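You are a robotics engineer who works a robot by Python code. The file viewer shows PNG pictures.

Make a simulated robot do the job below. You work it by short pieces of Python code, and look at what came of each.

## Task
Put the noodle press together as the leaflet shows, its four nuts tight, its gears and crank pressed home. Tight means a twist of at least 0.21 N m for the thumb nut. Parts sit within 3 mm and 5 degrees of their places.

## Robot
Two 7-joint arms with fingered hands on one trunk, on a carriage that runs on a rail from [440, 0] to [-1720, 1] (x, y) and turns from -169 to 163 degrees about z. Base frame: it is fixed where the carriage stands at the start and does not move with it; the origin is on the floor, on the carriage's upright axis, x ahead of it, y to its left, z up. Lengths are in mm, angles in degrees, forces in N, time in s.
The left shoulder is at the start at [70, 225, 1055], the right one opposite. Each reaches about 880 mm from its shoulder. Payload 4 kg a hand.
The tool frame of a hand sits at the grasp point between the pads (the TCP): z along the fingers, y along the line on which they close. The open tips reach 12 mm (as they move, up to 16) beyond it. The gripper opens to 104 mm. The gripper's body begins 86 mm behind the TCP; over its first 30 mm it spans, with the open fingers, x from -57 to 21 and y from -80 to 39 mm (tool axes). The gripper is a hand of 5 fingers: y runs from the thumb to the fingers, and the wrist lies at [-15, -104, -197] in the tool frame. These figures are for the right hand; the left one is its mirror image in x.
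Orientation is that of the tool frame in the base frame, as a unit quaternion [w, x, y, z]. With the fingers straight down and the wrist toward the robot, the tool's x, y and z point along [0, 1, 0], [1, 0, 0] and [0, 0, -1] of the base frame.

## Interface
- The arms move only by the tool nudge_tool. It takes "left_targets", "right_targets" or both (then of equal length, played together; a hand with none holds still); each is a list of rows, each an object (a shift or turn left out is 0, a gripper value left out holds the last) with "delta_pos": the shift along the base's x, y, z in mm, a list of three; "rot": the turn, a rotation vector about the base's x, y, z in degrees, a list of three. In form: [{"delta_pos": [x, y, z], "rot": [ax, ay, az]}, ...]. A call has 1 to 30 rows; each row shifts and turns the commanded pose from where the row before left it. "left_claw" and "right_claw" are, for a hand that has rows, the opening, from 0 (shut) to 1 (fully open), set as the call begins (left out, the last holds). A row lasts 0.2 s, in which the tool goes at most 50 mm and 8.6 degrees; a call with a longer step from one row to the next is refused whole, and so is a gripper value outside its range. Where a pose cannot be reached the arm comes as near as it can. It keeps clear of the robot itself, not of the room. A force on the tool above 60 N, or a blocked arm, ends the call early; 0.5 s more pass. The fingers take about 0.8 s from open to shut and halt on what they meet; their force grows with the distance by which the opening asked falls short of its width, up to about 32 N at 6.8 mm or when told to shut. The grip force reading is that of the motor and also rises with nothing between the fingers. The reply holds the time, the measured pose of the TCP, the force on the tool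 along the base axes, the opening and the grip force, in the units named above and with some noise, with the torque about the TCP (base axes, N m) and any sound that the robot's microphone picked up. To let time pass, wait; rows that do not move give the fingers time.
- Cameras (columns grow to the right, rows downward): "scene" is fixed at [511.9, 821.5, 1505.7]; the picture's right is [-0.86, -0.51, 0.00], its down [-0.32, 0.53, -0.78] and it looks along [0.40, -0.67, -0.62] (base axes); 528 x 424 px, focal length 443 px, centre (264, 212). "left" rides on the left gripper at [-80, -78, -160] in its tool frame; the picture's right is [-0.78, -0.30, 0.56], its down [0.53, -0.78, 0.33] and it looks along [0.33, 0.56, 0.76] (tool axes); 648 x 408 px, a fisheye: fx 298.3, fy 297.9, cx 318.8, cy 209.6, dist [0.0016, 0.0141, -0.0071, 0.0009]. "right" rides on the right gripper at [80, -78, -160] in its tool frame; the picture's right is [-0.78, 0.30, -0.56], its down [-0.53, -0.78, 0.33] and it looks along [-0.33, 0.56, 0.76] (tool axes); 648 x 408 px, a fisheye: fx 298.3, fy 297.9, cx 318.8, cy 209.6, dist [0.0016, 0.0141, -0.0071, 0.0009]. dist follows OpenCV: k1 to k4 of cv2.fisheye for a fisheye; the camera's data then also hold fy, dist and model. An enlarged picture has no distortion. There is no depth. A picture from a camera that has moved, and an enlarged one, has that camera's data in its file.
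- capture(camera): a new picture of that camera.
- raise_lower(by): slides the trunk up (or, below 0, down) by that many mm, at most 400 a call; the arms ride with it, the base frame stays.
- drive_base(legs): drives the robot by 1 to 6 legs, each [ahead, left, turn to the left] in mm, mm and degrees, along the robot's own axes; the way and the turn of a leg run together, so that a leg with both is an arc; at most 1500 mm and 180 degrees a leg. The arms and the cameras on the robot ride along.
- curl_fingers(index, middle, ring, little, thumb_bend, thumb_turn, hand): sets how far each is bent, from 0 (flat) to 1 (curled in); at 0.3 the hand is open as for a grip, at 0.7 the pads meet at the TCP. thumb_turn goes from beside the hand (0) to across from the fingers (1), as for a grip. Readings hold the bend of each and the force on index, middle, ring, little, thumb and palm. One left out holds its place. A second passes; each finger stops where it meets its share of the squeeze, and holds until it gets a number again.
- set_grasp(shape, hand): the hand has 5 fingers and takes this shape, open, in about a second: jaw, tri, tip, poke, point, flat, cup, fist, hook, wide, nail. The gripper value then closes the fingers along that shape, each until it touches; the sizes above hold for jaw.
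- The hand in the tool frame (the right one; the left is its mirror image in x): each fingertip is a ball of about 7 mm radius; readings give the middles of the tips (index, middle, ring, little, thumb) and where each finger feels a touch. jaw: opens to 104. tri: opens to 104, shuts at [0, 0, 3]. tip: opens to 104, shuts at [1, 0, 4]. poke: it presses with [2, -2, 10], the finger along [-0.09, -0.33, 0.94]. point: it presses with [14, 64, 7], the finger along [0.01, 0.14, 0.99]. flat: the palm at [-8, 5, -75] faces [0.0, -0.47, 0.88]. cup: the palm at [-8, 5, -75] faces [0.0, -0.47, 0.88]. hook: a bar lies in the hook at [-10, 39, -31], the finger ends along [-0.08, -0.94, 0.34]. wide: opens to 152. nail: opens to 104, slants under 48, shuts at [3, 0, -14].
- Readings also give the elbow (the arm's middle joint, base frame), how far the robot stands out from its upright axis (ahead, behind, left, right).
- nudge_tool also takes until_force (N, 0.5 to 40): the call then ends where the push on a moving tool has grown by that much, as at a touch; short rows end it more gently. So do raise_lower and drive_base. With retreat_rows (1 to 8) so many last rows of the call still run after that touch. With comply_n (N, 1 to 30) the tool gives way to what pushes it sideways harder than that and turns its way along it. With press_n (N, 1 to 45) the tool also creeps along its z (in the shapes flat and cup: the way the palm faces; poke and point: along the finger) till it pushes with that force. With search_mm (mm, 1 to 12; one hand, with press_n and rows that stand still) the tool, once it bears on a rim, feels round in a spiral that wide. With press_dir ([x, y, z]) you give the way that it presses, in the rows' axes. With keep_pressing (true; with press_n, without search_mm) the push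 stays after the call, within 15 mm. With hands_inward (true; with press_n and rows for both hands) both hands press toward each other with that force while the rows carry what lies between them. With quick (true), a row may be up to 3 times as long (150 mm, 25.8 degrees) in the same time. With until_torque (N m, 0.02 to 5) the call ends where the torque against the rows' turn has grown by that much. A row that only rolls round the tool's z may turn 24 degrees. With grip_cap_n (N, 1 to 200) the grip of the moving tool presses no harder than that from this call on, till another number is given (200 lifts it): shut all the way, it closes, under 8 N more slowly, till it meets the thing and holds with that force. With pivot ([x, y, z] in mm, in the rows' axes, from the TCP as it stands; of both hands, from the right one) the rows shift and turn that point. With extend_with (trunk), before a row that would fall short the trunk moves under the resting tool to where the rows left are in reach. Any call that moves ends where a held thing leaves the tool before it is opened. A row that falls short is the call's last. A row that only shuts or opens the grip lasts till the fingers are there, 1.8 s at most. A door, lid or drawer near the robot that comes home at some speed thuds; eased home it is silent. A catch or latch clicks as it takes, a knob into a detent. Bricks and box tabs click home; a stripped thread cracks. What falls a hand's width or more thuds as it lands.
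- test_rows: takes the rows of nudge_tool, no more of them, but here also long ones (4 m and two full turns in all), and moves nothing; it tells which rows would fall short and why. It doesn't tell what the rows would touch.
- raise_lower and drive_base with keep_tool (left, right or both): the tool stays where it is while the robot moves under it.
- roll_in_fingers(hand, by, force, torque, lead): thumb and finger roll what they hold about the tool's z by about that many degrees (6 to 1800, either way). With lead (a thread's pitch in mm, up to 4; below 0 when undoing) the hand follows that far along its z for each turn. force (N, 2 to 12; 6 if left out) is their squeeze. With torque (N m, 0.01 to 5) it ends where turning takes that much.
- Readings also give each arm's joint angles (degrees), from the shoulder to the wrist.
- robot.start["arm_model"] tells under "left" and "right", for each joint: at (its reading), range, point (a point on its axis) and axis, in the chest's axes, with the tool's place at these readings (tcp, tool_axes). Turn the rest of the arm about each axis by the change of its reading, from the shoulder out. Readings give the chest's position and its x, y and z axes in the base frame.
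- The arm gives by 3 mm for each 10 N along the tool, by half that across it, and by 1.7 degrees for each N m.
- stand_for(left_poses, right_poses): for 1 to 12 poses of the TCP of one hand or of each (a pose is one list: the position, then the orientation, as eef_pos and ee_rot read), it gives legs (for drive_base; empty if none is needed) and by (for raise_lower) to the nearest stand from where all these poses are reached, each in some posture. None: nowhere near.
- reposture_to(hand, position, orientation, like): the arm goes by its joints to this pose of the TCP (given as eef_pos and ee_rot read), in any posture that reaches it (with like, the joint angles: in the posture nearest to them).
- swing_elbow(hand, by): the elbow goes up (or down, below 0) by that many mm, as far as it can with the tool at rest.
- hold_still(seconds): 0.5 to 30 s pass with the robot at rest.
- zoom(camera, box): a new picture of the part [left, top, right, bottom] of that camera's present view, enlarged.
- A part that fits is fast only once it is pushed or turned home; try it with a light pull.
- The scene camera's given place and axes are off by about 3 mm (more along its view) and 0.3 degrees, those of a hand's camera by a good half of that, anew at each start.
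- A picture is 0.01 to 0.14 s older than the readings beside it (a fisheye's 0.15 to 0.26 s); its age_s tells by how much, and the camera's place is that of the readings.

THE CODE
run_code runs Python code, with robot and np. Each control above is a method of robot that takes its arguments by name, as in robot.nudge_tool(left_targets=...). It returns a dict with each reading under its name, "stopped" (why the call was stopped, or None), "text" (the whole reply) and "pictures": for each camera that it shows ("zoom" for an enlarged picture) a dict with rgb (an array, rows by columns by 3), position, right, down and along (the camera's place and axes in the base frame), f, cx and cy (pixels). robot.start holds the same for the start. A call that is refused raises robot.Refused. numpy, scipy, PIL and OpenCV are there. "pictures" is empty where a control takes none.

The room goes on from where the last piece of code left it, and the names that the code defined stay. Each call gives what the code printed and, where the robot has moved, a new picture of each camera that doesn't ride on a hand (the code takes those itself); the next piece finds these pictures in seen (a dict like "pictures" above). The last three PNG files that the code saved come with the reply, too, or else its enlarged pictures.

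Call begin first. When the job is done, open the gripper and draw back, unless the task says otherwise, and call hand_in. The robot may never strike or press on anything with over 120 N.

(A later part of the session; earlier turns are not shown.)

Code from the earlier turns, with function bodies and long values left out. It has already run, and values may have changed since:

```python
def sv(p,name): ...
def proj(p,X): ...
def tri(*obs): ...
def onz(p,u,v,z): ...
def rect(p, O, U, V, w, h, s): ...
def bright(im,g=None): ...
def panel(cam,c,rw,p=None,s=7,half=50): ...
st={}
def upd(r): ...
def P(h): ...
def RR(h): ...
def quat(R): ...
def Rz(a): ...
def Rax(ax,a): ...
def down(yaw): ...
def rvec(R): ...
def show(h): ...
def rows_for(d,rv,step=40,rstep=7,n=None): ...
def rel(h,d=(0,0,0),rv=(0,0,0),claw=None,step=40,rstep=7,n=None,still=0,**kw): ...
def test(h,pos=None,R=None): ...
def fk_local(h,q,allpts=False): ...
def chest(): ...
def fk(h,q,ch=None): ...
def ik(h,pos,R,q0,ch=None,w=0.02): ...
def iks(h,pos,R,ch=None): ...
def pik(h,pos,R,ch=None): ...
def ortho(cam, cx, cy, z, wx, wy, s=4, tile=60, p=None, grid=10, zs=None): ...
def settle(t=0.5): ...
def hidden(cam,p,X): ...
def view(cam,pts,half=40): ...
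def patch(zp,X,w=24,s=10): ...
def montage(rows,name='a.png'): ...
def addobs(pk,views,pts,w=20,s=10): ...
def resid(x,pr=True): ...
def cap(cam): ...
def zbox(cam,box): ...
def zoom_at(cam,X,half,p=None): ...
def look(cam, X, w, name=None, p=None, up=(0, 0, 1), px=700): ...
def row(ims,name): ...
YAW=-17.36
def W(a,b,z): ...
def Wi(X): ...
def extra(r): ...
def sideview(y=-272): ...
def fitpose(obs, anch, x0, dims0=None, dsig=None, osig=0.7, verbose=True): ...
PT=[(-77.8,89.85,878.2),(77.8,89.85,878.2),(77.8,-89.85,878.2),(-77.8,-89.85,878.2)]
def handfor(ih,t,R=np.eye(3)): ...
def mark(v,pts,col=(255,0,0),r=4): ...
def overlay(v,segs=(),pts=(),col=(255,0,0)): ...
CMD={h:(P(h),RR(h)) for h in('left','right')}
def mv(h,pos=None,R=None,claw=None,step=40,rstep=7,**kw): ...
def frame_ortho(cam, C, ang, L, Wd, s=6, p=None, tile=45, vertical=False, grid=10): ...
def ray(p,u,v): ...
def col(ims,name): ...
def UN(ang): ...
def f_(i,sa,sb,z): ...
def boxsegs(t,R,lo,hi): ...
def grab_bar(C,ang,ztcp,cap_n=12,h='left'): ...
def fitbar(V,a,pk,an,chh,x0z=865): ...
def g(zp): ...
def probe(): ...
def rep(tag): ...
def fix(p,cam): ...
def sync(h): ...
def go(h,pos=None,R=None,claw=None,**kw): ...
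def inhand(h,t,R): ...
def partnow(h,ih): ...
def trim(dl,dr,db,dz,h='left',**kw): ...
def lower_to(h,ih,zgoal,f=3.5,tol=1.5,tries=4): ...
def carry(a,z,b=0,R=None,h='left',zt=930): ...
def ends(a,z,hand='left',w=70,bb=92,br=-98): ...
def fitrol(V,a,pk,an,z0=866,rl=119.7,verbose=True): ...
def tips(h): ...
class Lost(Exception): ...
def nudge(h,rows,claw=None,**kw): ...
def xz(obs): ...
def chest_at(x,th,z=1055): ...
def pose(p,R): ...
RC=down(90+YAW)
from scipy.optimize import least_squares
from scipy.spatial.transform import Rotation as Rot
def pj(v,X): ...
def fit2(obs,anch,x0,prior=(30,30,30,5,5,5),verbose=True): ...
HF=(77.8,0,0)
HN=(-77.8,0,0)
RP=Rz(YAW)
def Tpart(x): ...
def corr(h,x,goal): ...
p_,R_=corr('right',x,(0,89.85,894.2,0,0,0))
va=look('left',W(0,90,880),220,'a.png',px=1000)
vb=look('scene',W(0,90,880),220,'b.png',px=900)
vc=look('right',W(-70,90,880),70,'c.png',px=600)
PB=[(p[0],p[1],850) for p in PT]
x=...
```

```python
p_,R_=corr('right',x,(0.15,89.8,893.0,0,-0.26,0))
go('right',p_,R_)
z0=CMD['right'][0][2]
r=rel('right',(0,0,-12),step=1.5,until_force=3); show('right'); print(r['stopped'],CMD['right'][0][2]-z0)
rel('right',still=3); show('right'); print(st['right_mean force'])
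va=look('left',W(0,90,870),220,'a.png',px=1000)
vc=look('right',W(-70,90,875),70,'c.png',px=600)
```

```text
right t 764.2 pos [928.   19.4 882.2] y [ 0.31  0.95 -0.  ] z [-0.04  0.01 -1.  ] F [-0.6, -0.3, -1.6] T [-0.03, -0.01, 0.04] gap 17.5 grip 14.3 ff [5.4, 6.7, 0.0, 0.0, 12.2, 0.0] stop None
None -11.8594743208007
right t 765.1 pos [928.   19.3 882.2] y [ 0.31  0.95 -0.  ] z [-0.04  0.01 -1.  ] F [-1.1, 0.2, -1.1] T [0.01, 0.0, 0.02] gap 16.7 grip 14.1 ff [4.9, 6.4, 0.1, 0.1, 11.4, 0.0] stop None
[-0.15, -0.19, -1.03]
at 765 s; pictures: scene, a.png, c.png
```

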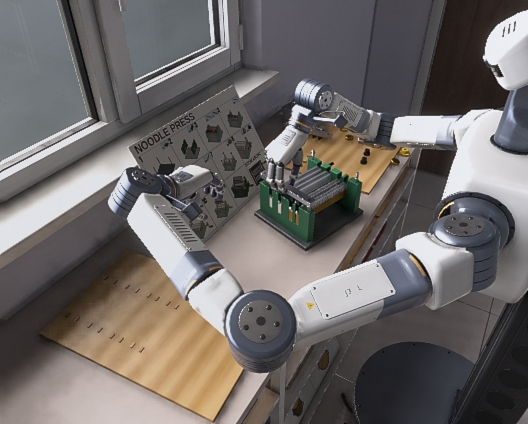

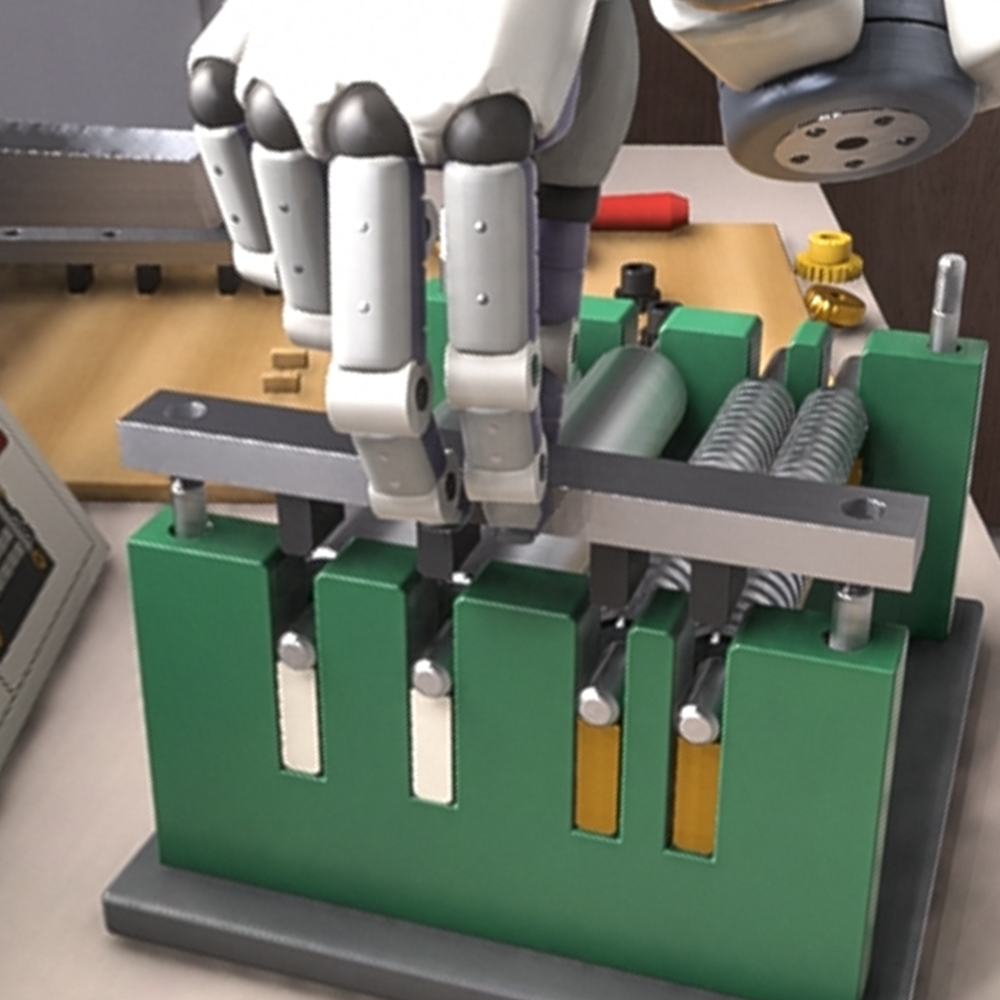

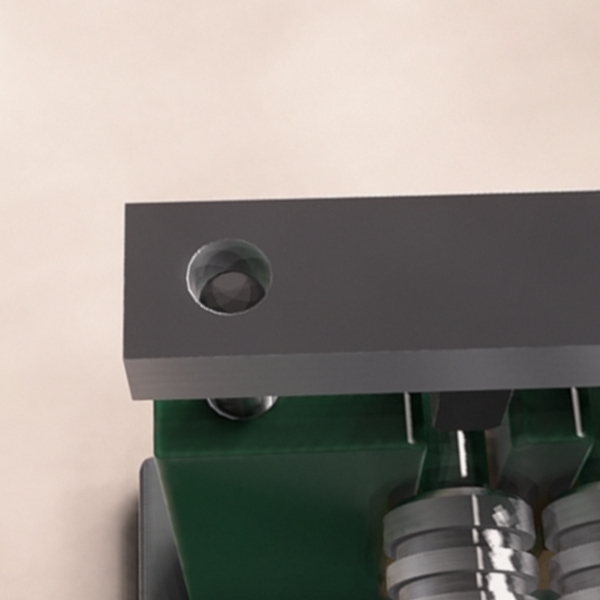

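```python
r=rel('right',(0,0,-21),step=1.5,until_force=4); show('right'); print(r['stopped'],CMD['right'][0][2]-z0)
rel('right',still=3); show('right'); print(st['right_mean force'], st['right_elbow'])
va=look('left',W(0,90,860),220,'a.png',px=1000)
```

```text
right t 768.2 pos [927.2  18.  862.8] y [0.31 0.95 0.  ] z [-0.04  0.01 -1.  ] F [0.1, -0.8, 3.3] T [0.02, 0.03, -0.01] gap 17.0 grip 13.8 ff [4.7, 7.9, 0.1, 0.0, 12.7, 0.1] stop None
None -32.49912386800122
right t 769.0 pos [927.2  17.9 862.8] y [0.31 0.95 0.  ] z [-0.04  0.01 -1.  ] F [0.4, 0.0, 2.3] T [0.04, 0.0, 0.0] gap 17.4 grip 13.4 ff [4.6, 7.8, 0.0, 0.0, 12.6, 0.0] stop None
[0.44, -0.48, 2.69] [798.5, -334.7, 892.2]
at 769 s; pictures: scene, a.png
```

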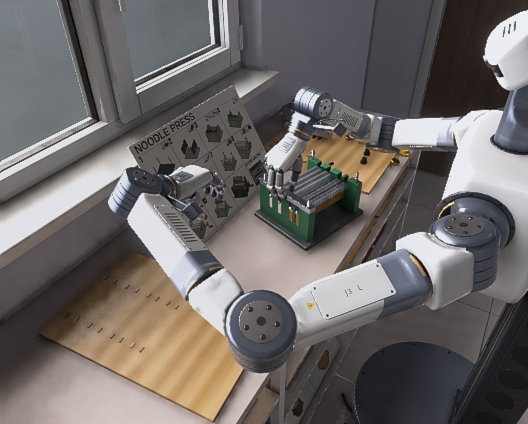

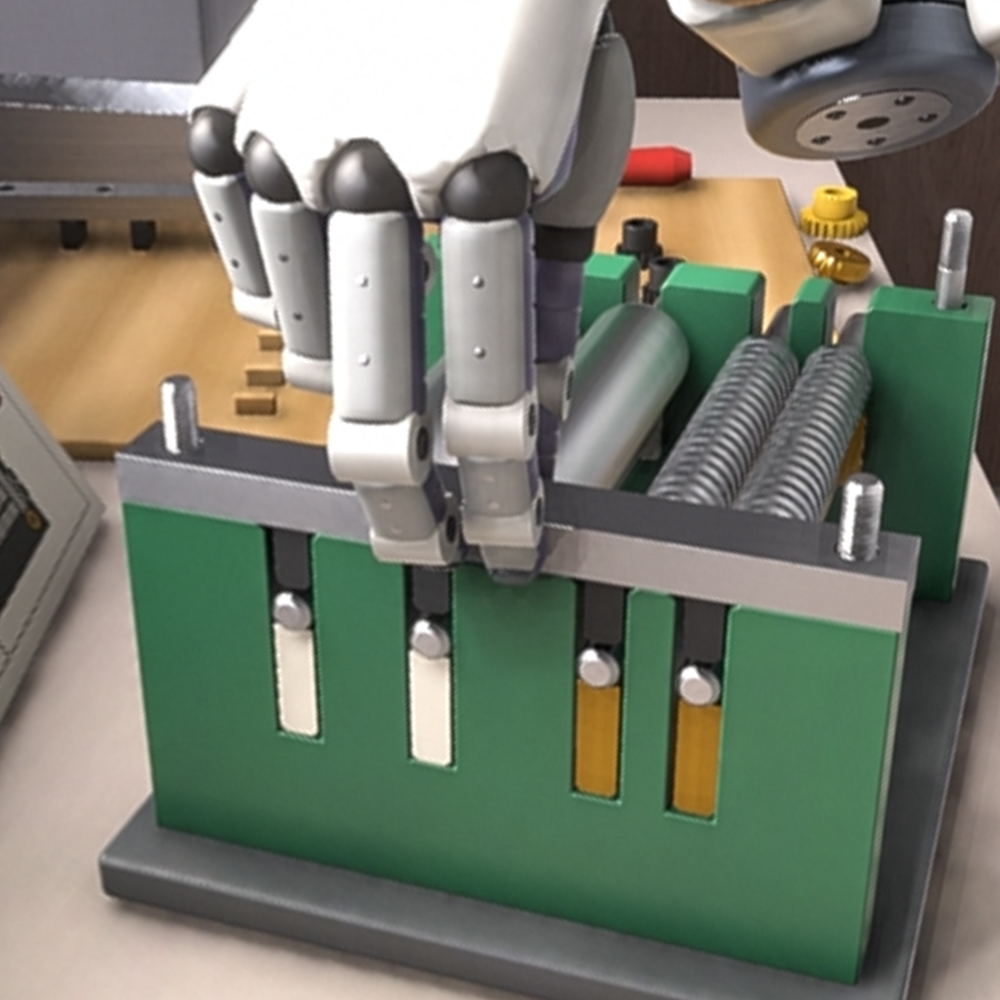

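```python
rel('right',(0,0,1),still=1)
rel('right',still=4,claw=0.34); show('right')
rel('right',(0,0,70),step=15)
go('right',(880,-450,935),down(70),claw=0.42); show('right')
r=robot.drive_base(legs=[[0,0,26]]); upd(r); print(r['stopped'],st['robot x, y, heading'])
settle(0.5); sync('left'); sync('right'); show('left'); show('right')
go('right',(1040,-461,900),down(90))
test('right',(1100,-461.3,777),down(90))
go('right',(1100,-461.3,830),down(90)); show('right'); print(st['right_joint angles'])
im,zs=ortho('right',1110,-490,780,240,150,s=4); im.save('a.png'); print(zs[0]['position'])
vb=look('scene',(1110,-480,800),300,'b.png',px=900)
```

```text
right t 771.3 pos [928.2  19.6 861.3] y [0.31 0.95 0.  ] z [-0.04  0.01 -1.  ] F [0.9, -0.4, 0.9] T [-0.02, -0.01, 0.01] gap 37.0 grip 0.1 ff [0.1, 0.0, 0.0, 0.1, 0.1, 0.0] stop None
right t 775.8 pos [ 879.9 -449.7  935.1] y [0.34 0.94 0.  ] z [-0.  0. -1.] F [0.3, 0.0, -0.1] T [-0.03, 0.01, 0.01] gap 43.6 grip 0.0 ff [0.0, 0.0, 0.1, 0.0, 0.0, 0.1] stop None
None [439.2, -2.6, 25.9]
left t 778.1 pos [841.6 453.5 932.1] y [ 0.39 -0.82  0.42] z [ 0.18 -0.38 -0.91] F [-0.3, 0.0, 0.3] T [0.01, -0.02, 0.01] gap 39.7 grip 0.1 ff [0.1, 0.1, 0.1, 0.0, 0.0, 0.0] stop None
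right t 778.1 pos [1031.5 -209.4  935.7] y [-0.11  0.99  0.  ] z [-0.01 -0.   -1.  ] F [-0.6, 0.4, 0.7] T [-0.02, -0.02, 0.0] gap 43.6 grip 0.1 ff [0.0, 0.1, 0.1, 0.0, 0.1, 0.0] stop None
every row is in reach
right fingertips at the last pose, as now bent (base frame): [[1091.0, -434.0, 773.0], [1108.0, -434.0, 774.0], [1125.0, -471.0, 833.0], [1136.0, -471.0, 840.0], [1100.0, -493.0, 774.0]]
right t 781.7 pos [1099.7 -462.2  829.6] y [0. 1. 0.] z [ 0.  0. -1.] F [-0.1, -0.6, -0.7] T [0.01, 0.01, 0.04] gap 43.6 grip 0.1 ff [0.0, 0.1, 0.0, 0.0, 0.0, 0.0] stop None
[60.1, 70.9, -19.2, 27.6, 83.6, -113.5, -106.4]
[1018.5 -540.1  989.5]
at 782 s; pictures: scene, a.png, b.png
```

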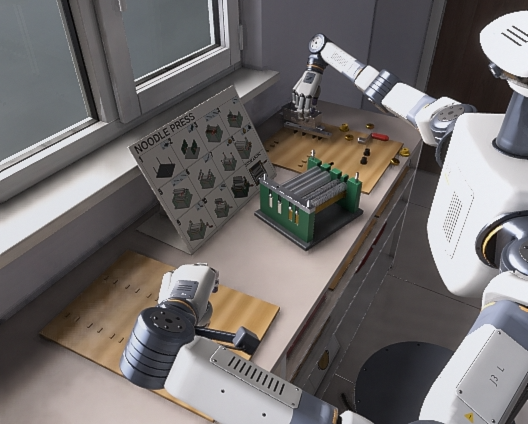

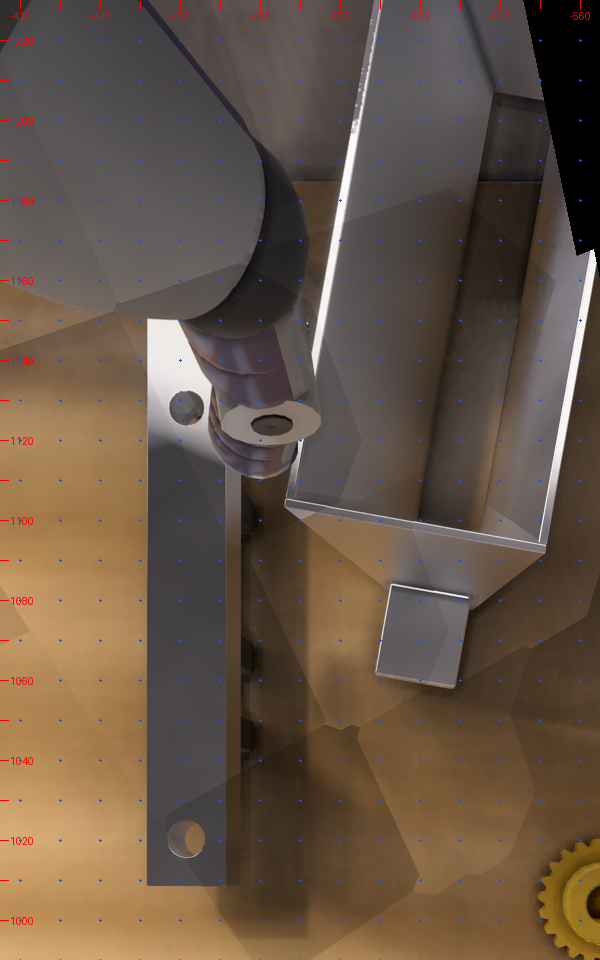

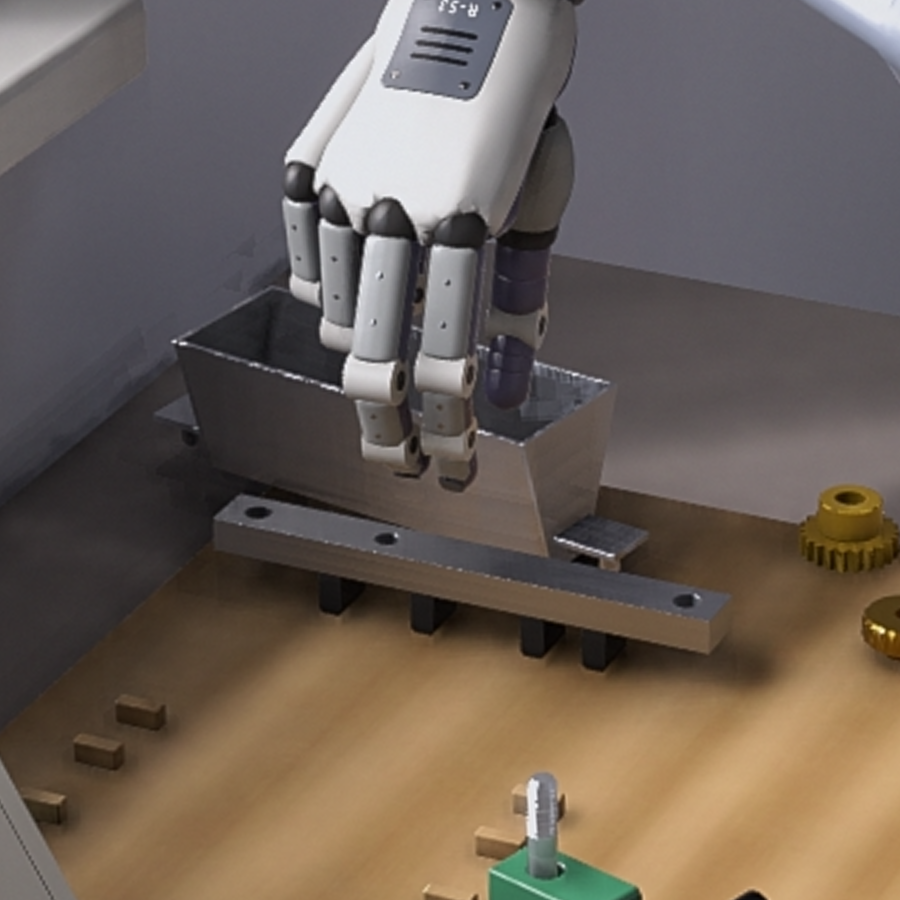

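```python
C=np.array(zs[0]['position'])
def ovray(C,P): d=np.array(P,float)-C; return C,d/np.linalg.norm(d)
def vray(v,u,w):
    d=np.array(v['along'])+(u-v['cx'])/v['f']*np.array(v['right'])+(w-v['cy'])/v['f']*np.array(v['down']); return np.array(v['position'],float),d/np.linalg.norm(d)
def meet(*rays):
    A=np.zeros((3,3)); b=np.zeros(3)
    for o,d in rays:
        M=np.eye(3)-np.outer(d,d); A+=M; b+=M@o
    X=np.linalg.solve(A,b); return X.round(1),[round(float(np.linalg.norm(np.cross(X-o,d))),1) for o,d in rays]
print('cap hole',meet(ovray(C,(1020.4,-461.4,780)),vray(vb,686,600)))
print('cap mid hole',meet(ovray(C,(1128.1,-461.5,780)),vray(vb,386,539)))
print('rim near-left',meet(ovray(C,(1103.5,-486.2,780)),vray(vb,525,442)))
print('rim near-right',meet(ovray(C,(1092,-551.4,780)),vray(vb,614,383)))
print('tab near-left',meet(ovray(C,(1061.5,-508.8,780)),vray(vb,612,556)))
print('tab near-right',meet(ovray(C,(1058,-528.5,780)),vray(vb,649,530)))
```

```text
cap hole (array([1018.4, -459.8,  773.7]), [2.2, 2.2])
cap mid hole (array([1127.4, -460.3,  774. ]), [3.4, 3.4])
rim near-left (array([1091.1, -492.8,  802.5]), [3.0, 3.0])
rim near-right (array([1082.6, -550.8,  800.3]), [2.2, 2.2])
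tab near-left (array([1063.8, -506.2,  758.3]), [2.1, 2.1])
tab near-right (array([1059.7, -528. ,  758.9]), [2.4, 2.4])
at 782 s; pictures: none, as the robot has not moved
```

```python
go('right',(1060,-461.3,830),down(90),claw=0.36)
mv('right',(1060,-461.3,800),down(90),step=15,until_force=4)
r=mv('right',(1060,-461.3,777.5),down(90),step=5,until_force=4); rel('right',still=2); show('right')
r=rel('right',still=6,claw=0.0,grip_cap_n=14); show('right')
rel('right',(0,0,1.0),still=1)
r=rel('right',(-45,3,0),step=5,until_force=5); show('right')
rel('right',(0,0,-1.0),still=2); show('right')
rel('right',still=4,claw=0.36); show('right')
rel('right',(0,0,30),step=10,still=2)
im,zs=ortho('right',1055,-470,780,240,110,s=4); im.save('a.png'); print(zs[0]['position'], CMD['right'][0])
vb=look('scene',(1080,-480,800),300,'b.png',px=900)
```

```text
right t 786.6 pos [1060.6 -461.2  777.3] y [0. 1. 0.] z [ 0. -0. -1.] F [0.8, -1.1, -1.1] T [-0.01, -0.03, 0.02] gap 38.4 grip 0.1 ff [0.0, 0.0, 0.1, 0.1, 0.1, 0.1] stop None
right t 788.8 pos [1060.7 -461.3  777.1] y [0. 1. 0.] z [ 0. -0. -1.] F [-0.1, 1.0, 0.7] T [-0.01, 0.01, 0.01] gap 14.9 grip 13.7 ff [5.8, 6.9, 0.0, 0.1, 12.6, 0.0] stop None
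right t 791.9 pos [1014.4 -458.4  778.2] y [0. 1. 0.] z [ 0. -0. -1.] F [-0.6, 0.7, 0.1] T [0.02, 0.03, 0.02] gap 15.3 grip 14.3 ff [6.1, 7.1, 0.0, 0.0, 13.2, 0.0] stop None
right t 792.5 pos [1015.1 -460.3  777.7] y [0. 1. 0.] z [ 0. -0. -1.] F [0.4, 0.6, 0.8] T [0.04, 0.04, 0.0] gap 15.3 grip 14.0 ff [6.1, 7.1, 0.1, 0.0, 13.2, 0.0] stop None
right t 794.5 pos [1015.2 -460.2  777.9] y [0. 1. 0.] z [ 0. -0. -1.] F [0.0, -0.4, 0.6] T [-0.02, 0.0, -0.03] gap 37.4 grip 0.1 ff [0.0, 0.1, 0.0, 0.1, 0.0, 0.0] stop None
[ 934.7 -537.3  967.4] [1014.85 -458.29  807.41]
at 796 s; pictures: scene, a.png, b.png
```

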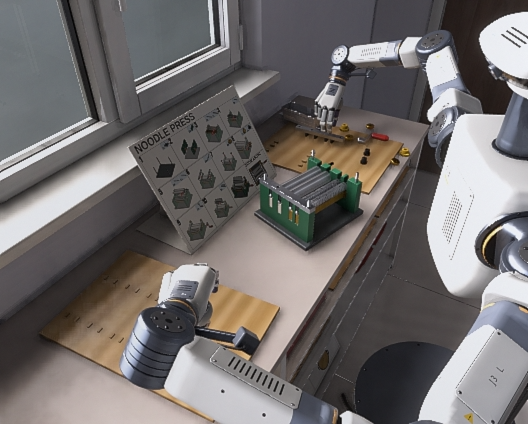

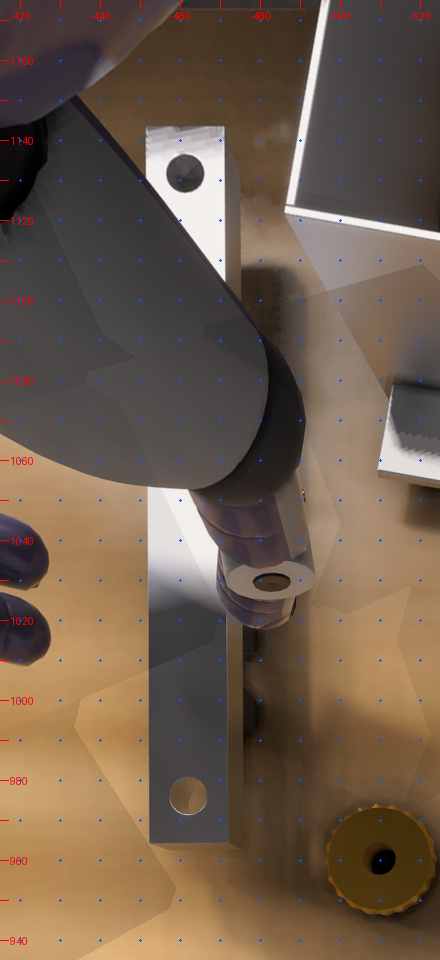

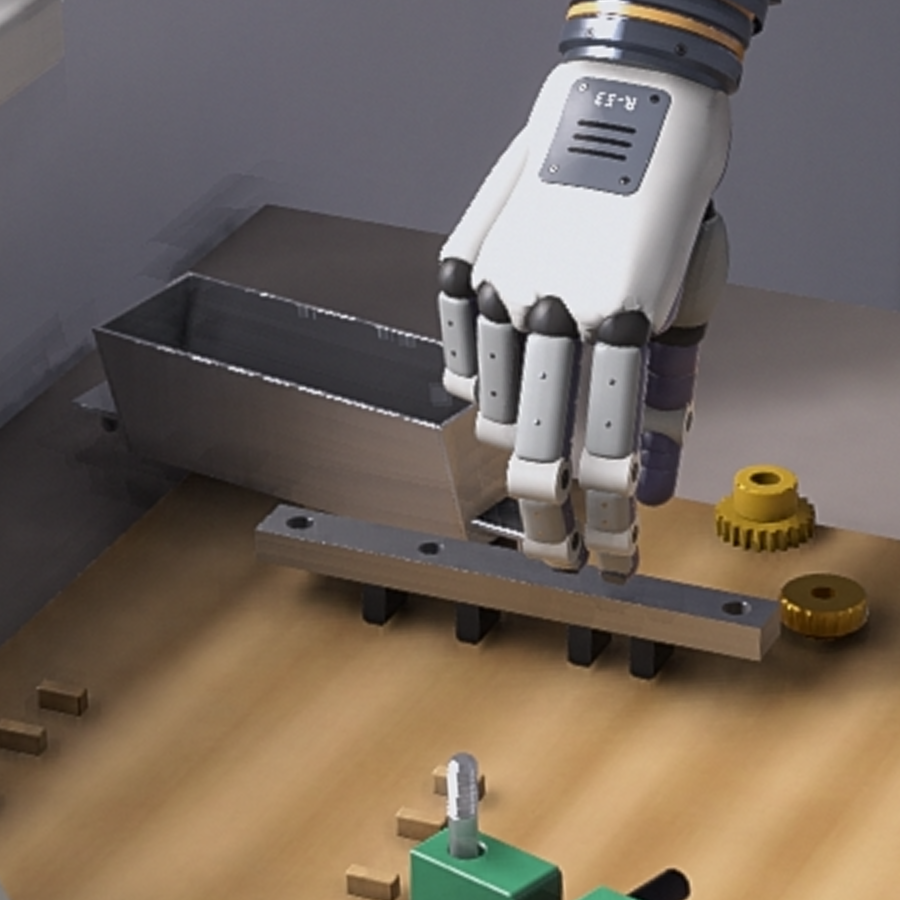

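```python
go('right',(1054,-460.6,807),down(90))
r=mv('right',(1054,-460.6,777.0),down(90),step=5,until_force=4); rel('right',still=2); show('right'); print(st['right_joint angles'],st['right_elbow'])
r=rel('right',still=6,claw=0.0,grip_cap_n=14); show('right'); print(st['right_fingertips'])
r=rel('right',(0,0,12),step=4,still=2); show('right')
r=rel('right',(0,0,60),step=12,still=2); show('right'); print(st['right_fingertips'])
p3=cap('right'); sv(p3,'a.png')
v=look('scene',(1054,-461,845),300,'b.png')
```

```text
right t 799.4 pos [1053.2 -461.   776.8] y [-0.  1.  0.] z [-0. -0. -1.] F [-0.1, 0.2, -0.2] T [0.0, 0.01, 0.0] gap 37.4 grip 0.1 ff [0.0, 0.0, 0.1, 0.0, 0.1, 0.1] stop None
[21.2, 88.6, -30.7, 49.3, 130.8, -92.3, -106.2] [769.5, -468.1, 1017.8]
right t 802.2 pos [1053.2 -461.1  776.8] y [-0.  1.  0.] z [-0. -0. -1.] F [-0.6, 0.0, -0.7] T [0.01, 0.0, -0.04] gap 14.4 grip 13.9 ff [5.2, 7.7, 0.0, 0.0, 13.0, 0.0] stop None
[[8.1, 14.4, 4.6], [-8.6, 13.5, 4.1], [-25.3, -4.0, -65.4], [-37.3, -4.4, -70.2], [-0.4, -16.5, 2.9]]
right t 803.3 pos [1053.7 -460.1  788.8] y [-0.  1.  0.] z [-0. -0. -1.] F [0.5, 0.6, -0.8] T [-0.03, 0.01, 0.02] gap 14.4 grip 14.2 ff [5.4, 7.6, 0.0, 0.0, 12.9, 0.0] stop None
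right t 804.8 pos [1054.7 -460.7  851. ] y [-0.  1.  0.] z [-0. -0. -1.] F [-0.2, 0.9, -2.1] T [0.0, 0.01, 0.01] gap 14.4 grip 13.9 ff [5.4, 8.4, 0.0, 0.0, 13.6, 0.0] stop None
[[9.4, 14.6, 3.7], [-8.6, 13.5, 4.1], [-25.3, -4.0, -65.4], [-37.3, -4.4, -70.2], [-0.4, -16.5, 2.9]]
at 805 s; pictures: scene, a.png, b.png
```

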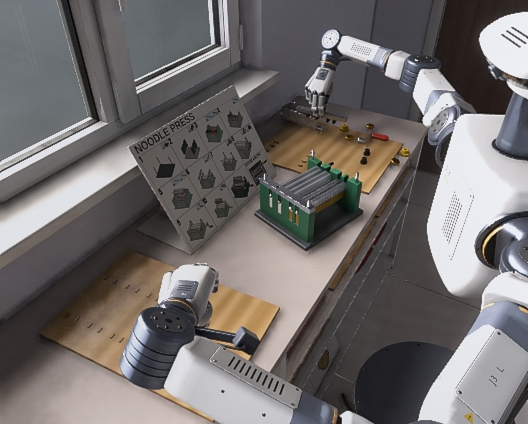

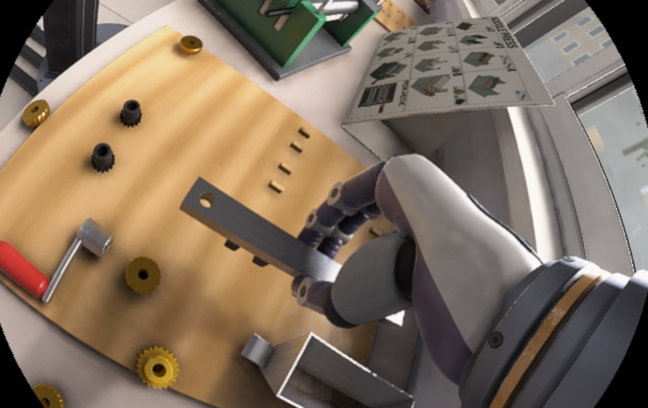

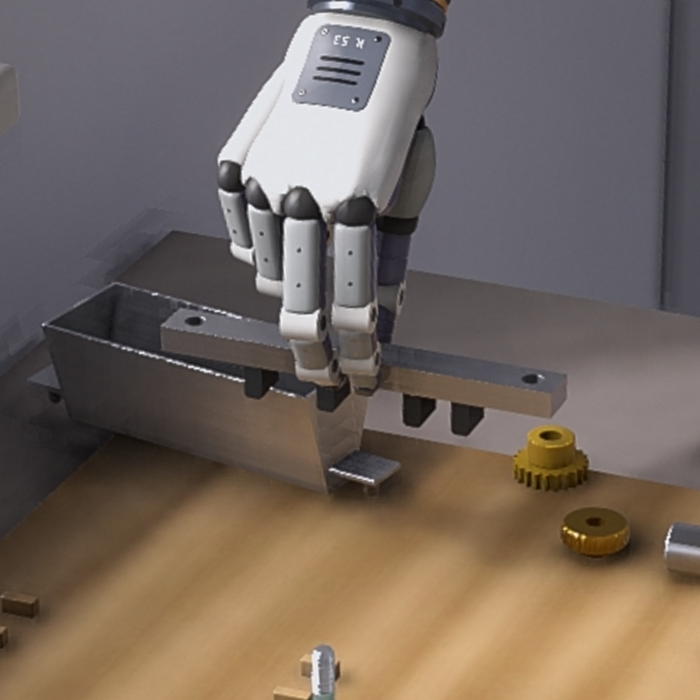

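```python
go('right',(1030,-420,935),down(88),step=20,rstep=4)
go('right',(1010,-280,935),down(88),step=25,rstep=4)
r=robot.drive_base(legs=[[0,0,-26]]); upd(r); print(r['stopped'],st['robot x, y, heading'])
settle(0.5); sync('left'); sync('right'); show('left'); show('right')
go('left',(970,100,965),Rax([1,0,0],-25)@down(-90)); show('left')
test('right',W(0,-90,925),RC)
go('right',W(0,-90,925),RC,step=25,rstep=4); show('right'); print(st['right_joint angles'],st['right_elbow'])
va=look('left',W(0,-90,895),220,'a.png',px=1000)
vb=look('scene',W(0,-90,895),220,'b.png',px=900)
vc=look('right',W(-70,-90,900),80,'c.png',px=600)
```

```text
None [436.6, -0.2, 0.2]
left t 810.7 pos [999.4 232.5 931.8] y [-0.   -0.91  0.42] z [ 0.   -0.42 -0.91] F [-0.1, 0.5, 0.1] T [-0.01, 0.0, -0.01] gap 39.7 grip 0.0 ff [0.0, 0.0, 0.0, 0.0, 0.0, 0.0] stop None
right t 810.7 pos [ 832.1 -502.7  934.8] y [ 0.47  0.89 -0.01] z [ 0.   -0.01 -1.  ] F [0.1, 0.0, -1.4] T [-0.03, 0.04, 0.01] gap 13.2 grip 14.4 ff [6.1, 6.8, 0.0, 0.1, 13.0, 0.0] stop None
left t 812.2 pos [969.2  99.8 963.9] y [ 0.   -0.91  0.42] z [ 0.   -0.42 -0.91] F [0.5, 0.2, -0.1] T [-0.03, 0.02, 0.04] gap 39.7 grip 0.0 ff [0.0, 0.1, 0.0, 0.0, 0.0, 0.0] stop None
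every row is in reach
right fingertips at the last pose, as now bent (base frame): [[869.0, -137.0, 922.0], [886.0, -142.0, 922.0], [897.0, -164.0, 992.0], [908.0, -169.0, 996.0], [869.0, -168.0, 923.0]]
right t 815.9 pos [ 874.3 -154.2  925. ] y [ 0.3   0.95 -0.  ] z [-0. -0. -1.] F [-0.4, 0.3, -0.9] T [-0.02, -0.04, 0.0] gap 13.5 grip 14.5 ff [5.4, 8.1, 0.1, 0.1, 13.7, 0.0] stop None
[60.2, 48.2, -33.3, 120.3, 94.7, -91.7, -8.5] [721.5, -469.8, 926.4]
at 816 s; pictures: scene, a.png, b.png, c.png
```

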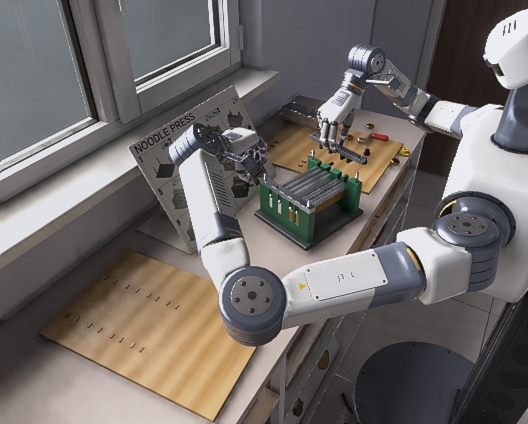

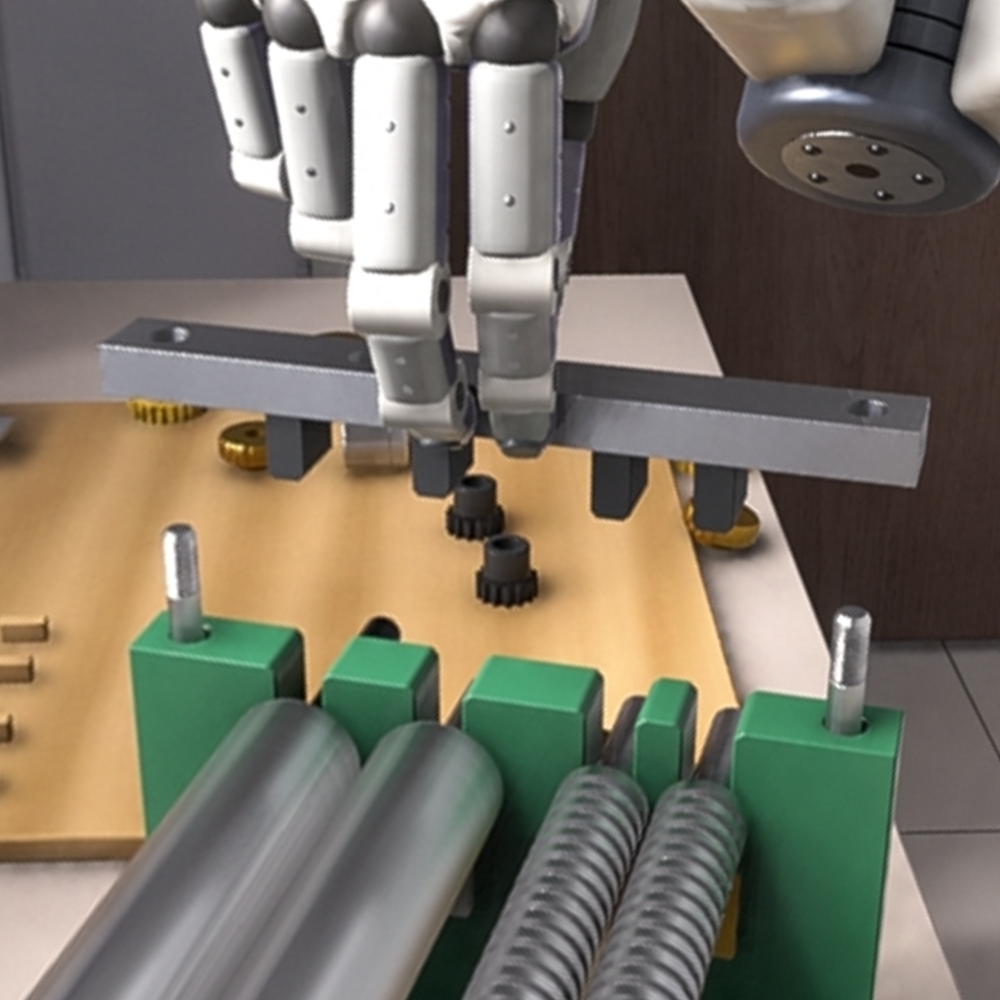

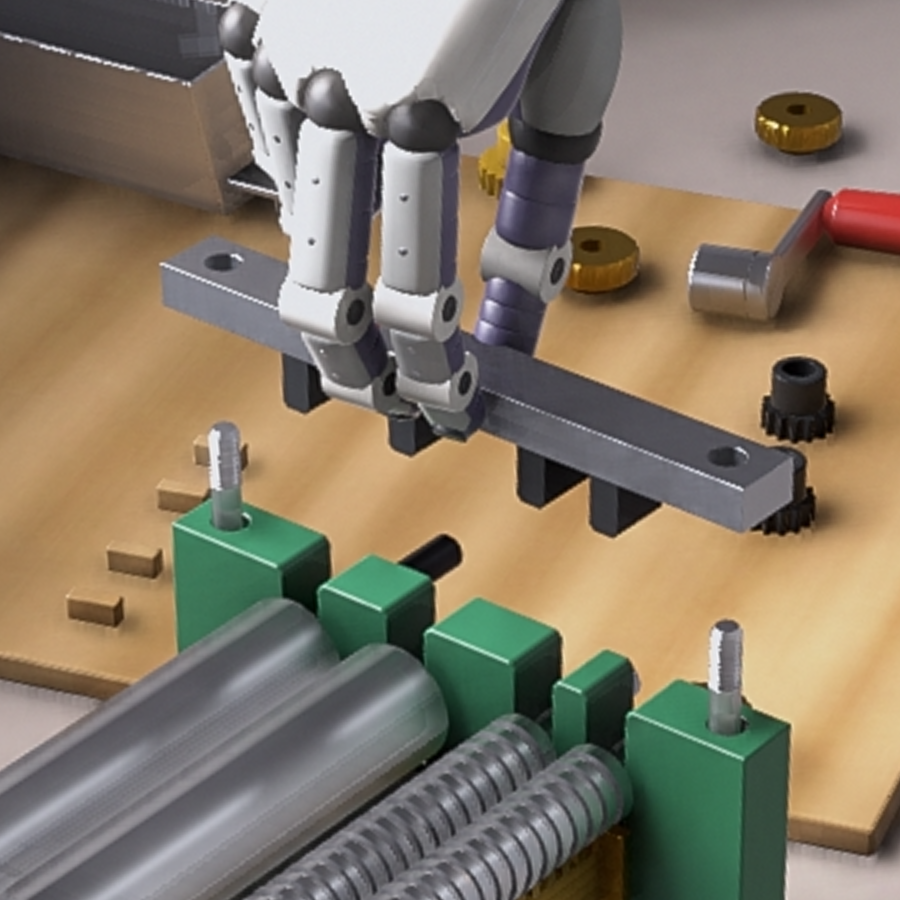

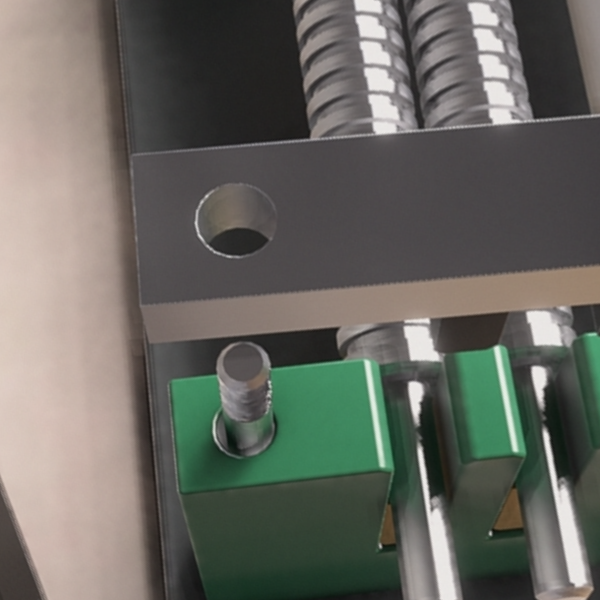

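```python
x=fit2([(va,171,335,HF),(va,869,408,HN),(vb,224,262,HF),(vb,728,457,HN),(vc,236,220,HN)],
       [(va,179,528,PT[2]),(va,852,611,PT[3]),(vb,223,427,PT[2]),(vb,726,626,PT[3]),(vc,243,362,PT[3]),
        (va,188,635,PB[2]),(va,845,726,PB[3]),(vb,229,522,PB[2]),(vb,727,725,PB[3]),(vc,245,430,PB[3])],(0,-90,926,0,0,0))
p_,R_=corr('right',x,(0,-89.85,894.2,0,0,0)); print(p_,R_[:,2])
go('right',p_+np.array([0,0,20]),R_,step=10,rstep=2)
go('right',p_,R_,step=5,until_force=3); show('right'); print(st['right_elbow'])
va=look('left',W(0,-90,880),220,'a.png',px=1000)
vb=look('scene',W(0,-90,880),220,'b.png',px=900)
vc=look('right',W(-70,-90,880),70,'c.png',px=600)
```

```text
pose [  0.61 -90.78 924.97  -0.     0.2   -1.14] sd [0.28 0.42 0.31 5.   0.19 0.25]
shifts [ 0.8 -0.   4.5  3.7 -0.6  0.5]
res [-0.5  0.3 -0.3 -0.   0.3 -0.3  0.2  0.1 -0.4 -0.   0.4  0.1  0.4  0.   0.5 -0.2  0.2  0.3 -0.1  0.6  0.2 -0.  -0.2 -0.3 -0.4 -0.3 -0.9  0.3  0.5 -0.5]
[ 873.67 -152.46  894.23] [ 0. -0. -1.]
right t 818.2 pos [ 873.7 -152.2  894.3] y [ 0.28  0.96 -0.  ] z [-0. -0. -1.] F [0.5, -0.8, -1.5] T [0.01, 0.0, 0.0] gap 13.5 grip 14.4 ff [5.5, 8.2, 0.0, 0.0, 13.7, 0.0] stop None
[709.3, -472.3, 914.2]
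at 818 s; pictures: scene, a.png, b.png, c.png
```

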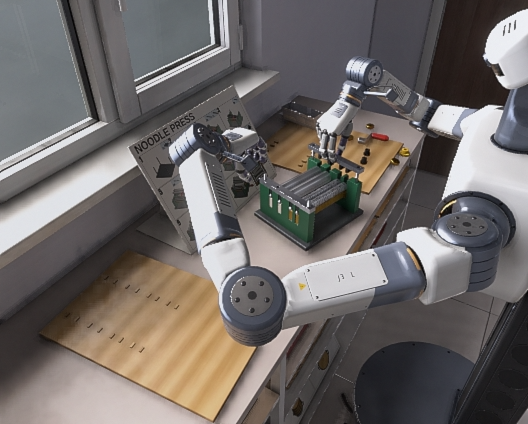

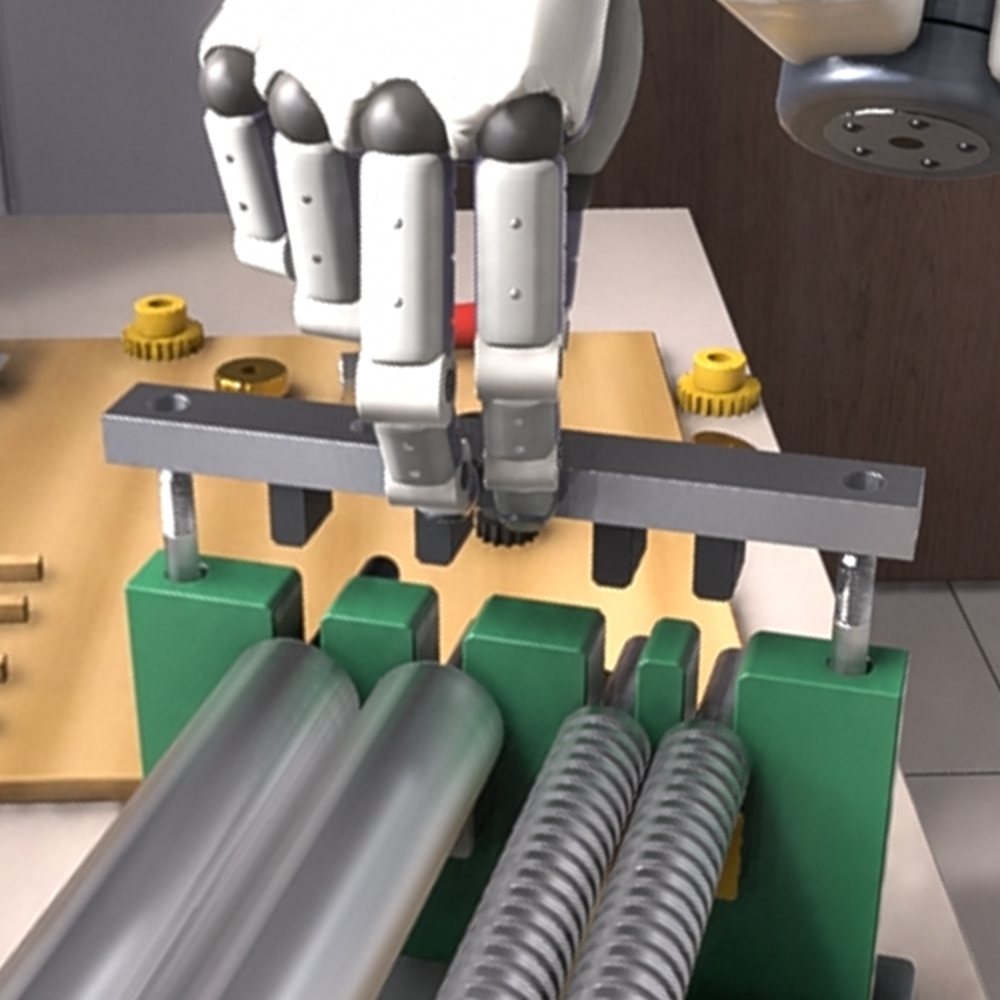

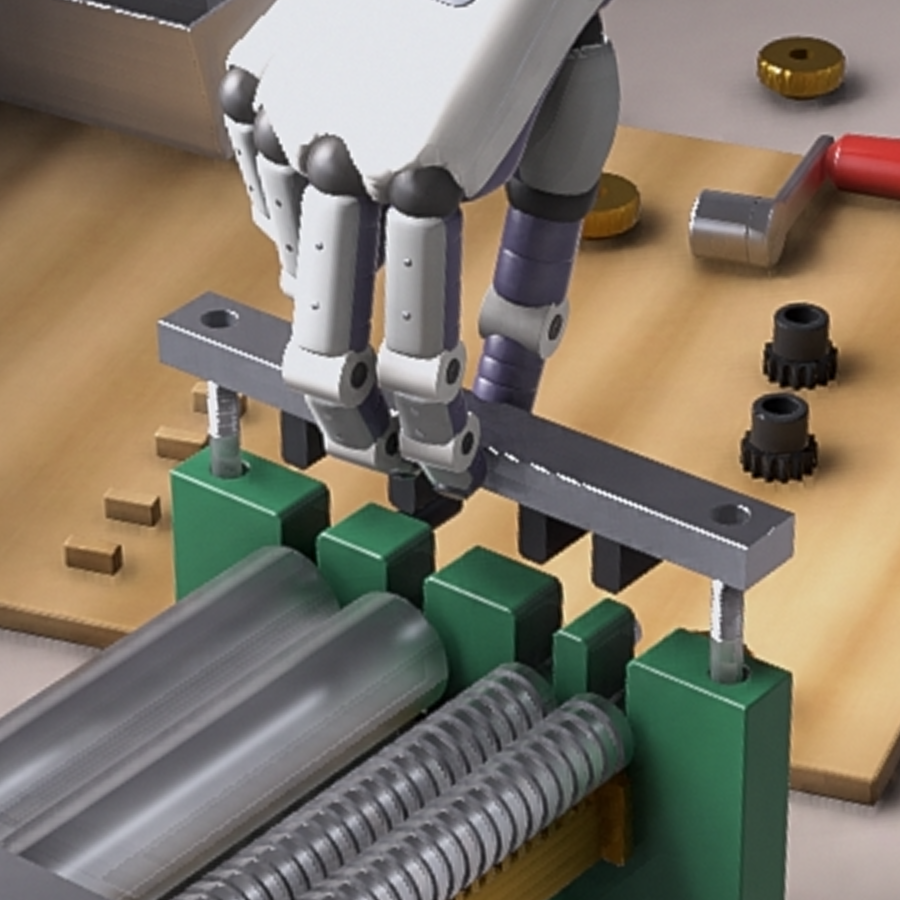

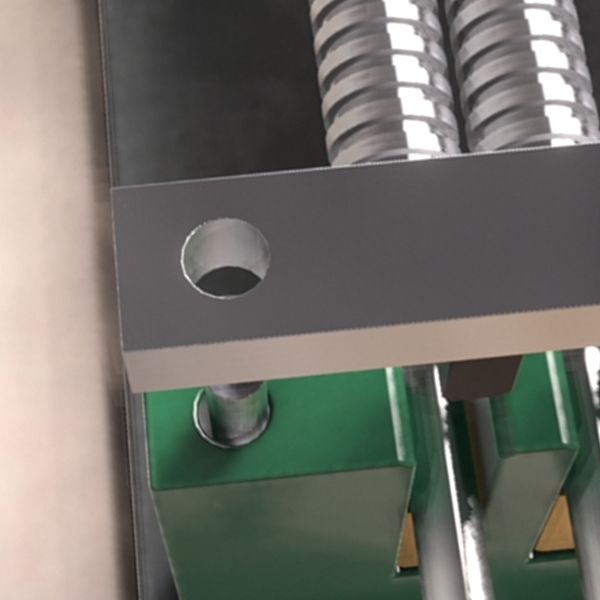

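```python
x=fit2([(va,170,403,HF),(va,863,481,HN),(vb,219,318,HF),(vb,731,514,HN),(vc,225,257,HN)],
       [(va,183,575,PB[2]),(va,850,668,PB[3]),(vb,228,470,PB[2]),(vb,728,676,PB[3]),(vc,238,413,PB[3])],(0,-90,894,0,0,0))
p_,R_=corr('right',x,(0,-89.85,x[2],0,0,0)); print(p_-CMD['right'][0])
if np.linalg.norm(p_-CMD['right'][0])<2.5:
    go('right',p_,R_)
    z0=CMD['right'][0][2]
    r=rel('right',(0,0,-13),step=1.5,until_force=3); show('right'); print(r['stopped'],CMD['right'][0][2]-z0)
    rel('right',still=3); print(st['right_mean force'])
    va=look('left',W(0,-90,870),220,'a.png',px=1000)
    vc=look('right',W(-70,-90,875),70,'c.png',px=600)
```

```text
pose [  0.23 -88.97 895.24   0.     0.19   0.21] sd [0.32 0.46 0.36 5.   0.2  0.26]
shifts [ 0.9  0.4  5.   3.9 -0.4  1.9]
res [-0.5  0.1  0.3 -0.2  0.3 -0.1 -0.1  0.2  0.   0.1  0.5  0.3 -0.3 -0.2  0.  -0.2 -0.2 -0.  -0.  -0.1]
[-0.48 -0.77 -0.  ]
right t 821.0 pos [ 873.5 -153.7  881.6] y [0.28 0.96 0.01] z [ 0.01  0.   -1.  ] F [-0.7, 0.2, -1.9] T [-0.02, 0.04, 0.03] gap 13.6 grip 14.0 ff [5.4, 8.3, 0.0, 0.0, 13.5, 0.0] stop None
None -12.92876088796936
[-0.21, 0.1, -1.29]
at 822 s; pictures: scene, a.png, c.png
```

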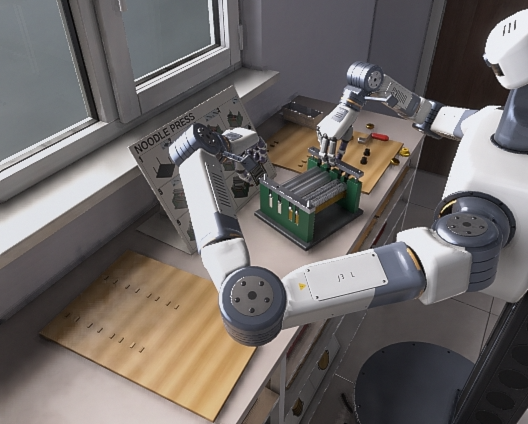

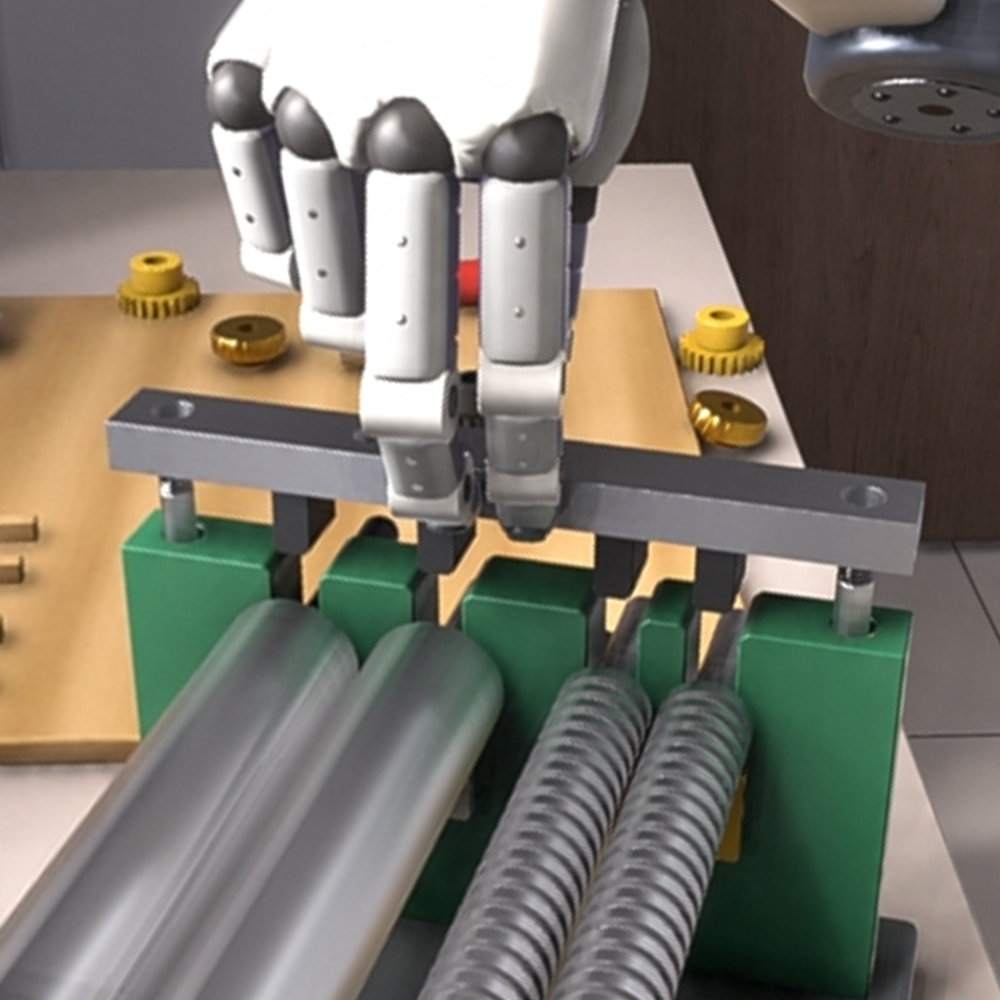

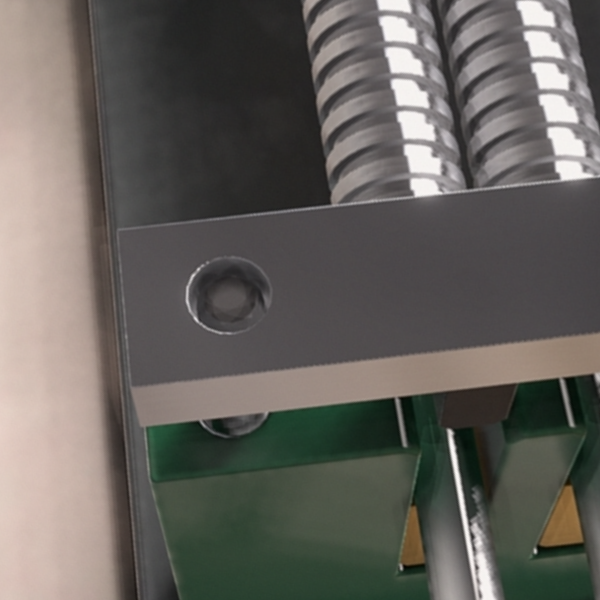

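```python
r=rel('right',(0,0,-21.5),step=1.5,until_force=4); show('right'); print(r['stopped'],CMD['right'][0][2]-z0)
rel('right',still=3); print(st['right_mean force'])
va=look('left',W(0,-90,860),220,'a.png',px=1000)
vc=look('right',W(-40,-95,850),130,'c.png',px=800)
```

```text
right t 825.1 pos [ 874.2 -152.2  862.2] y [0.28 0.96 0.01] z [ 0.01  0.   -1.  ] F [0.3, -0.3, 1.2] T [-0.03, 0.04, 0.03] gap 13.5 grip 13.9 ff [5.9, 8.3, 0.1, 0.0, 14.2, 0.0] stop None
None -34.03126814661482
[0.18, -0.14, 2.08]
at 826 s; pictures: scene, a.png, c.png
```

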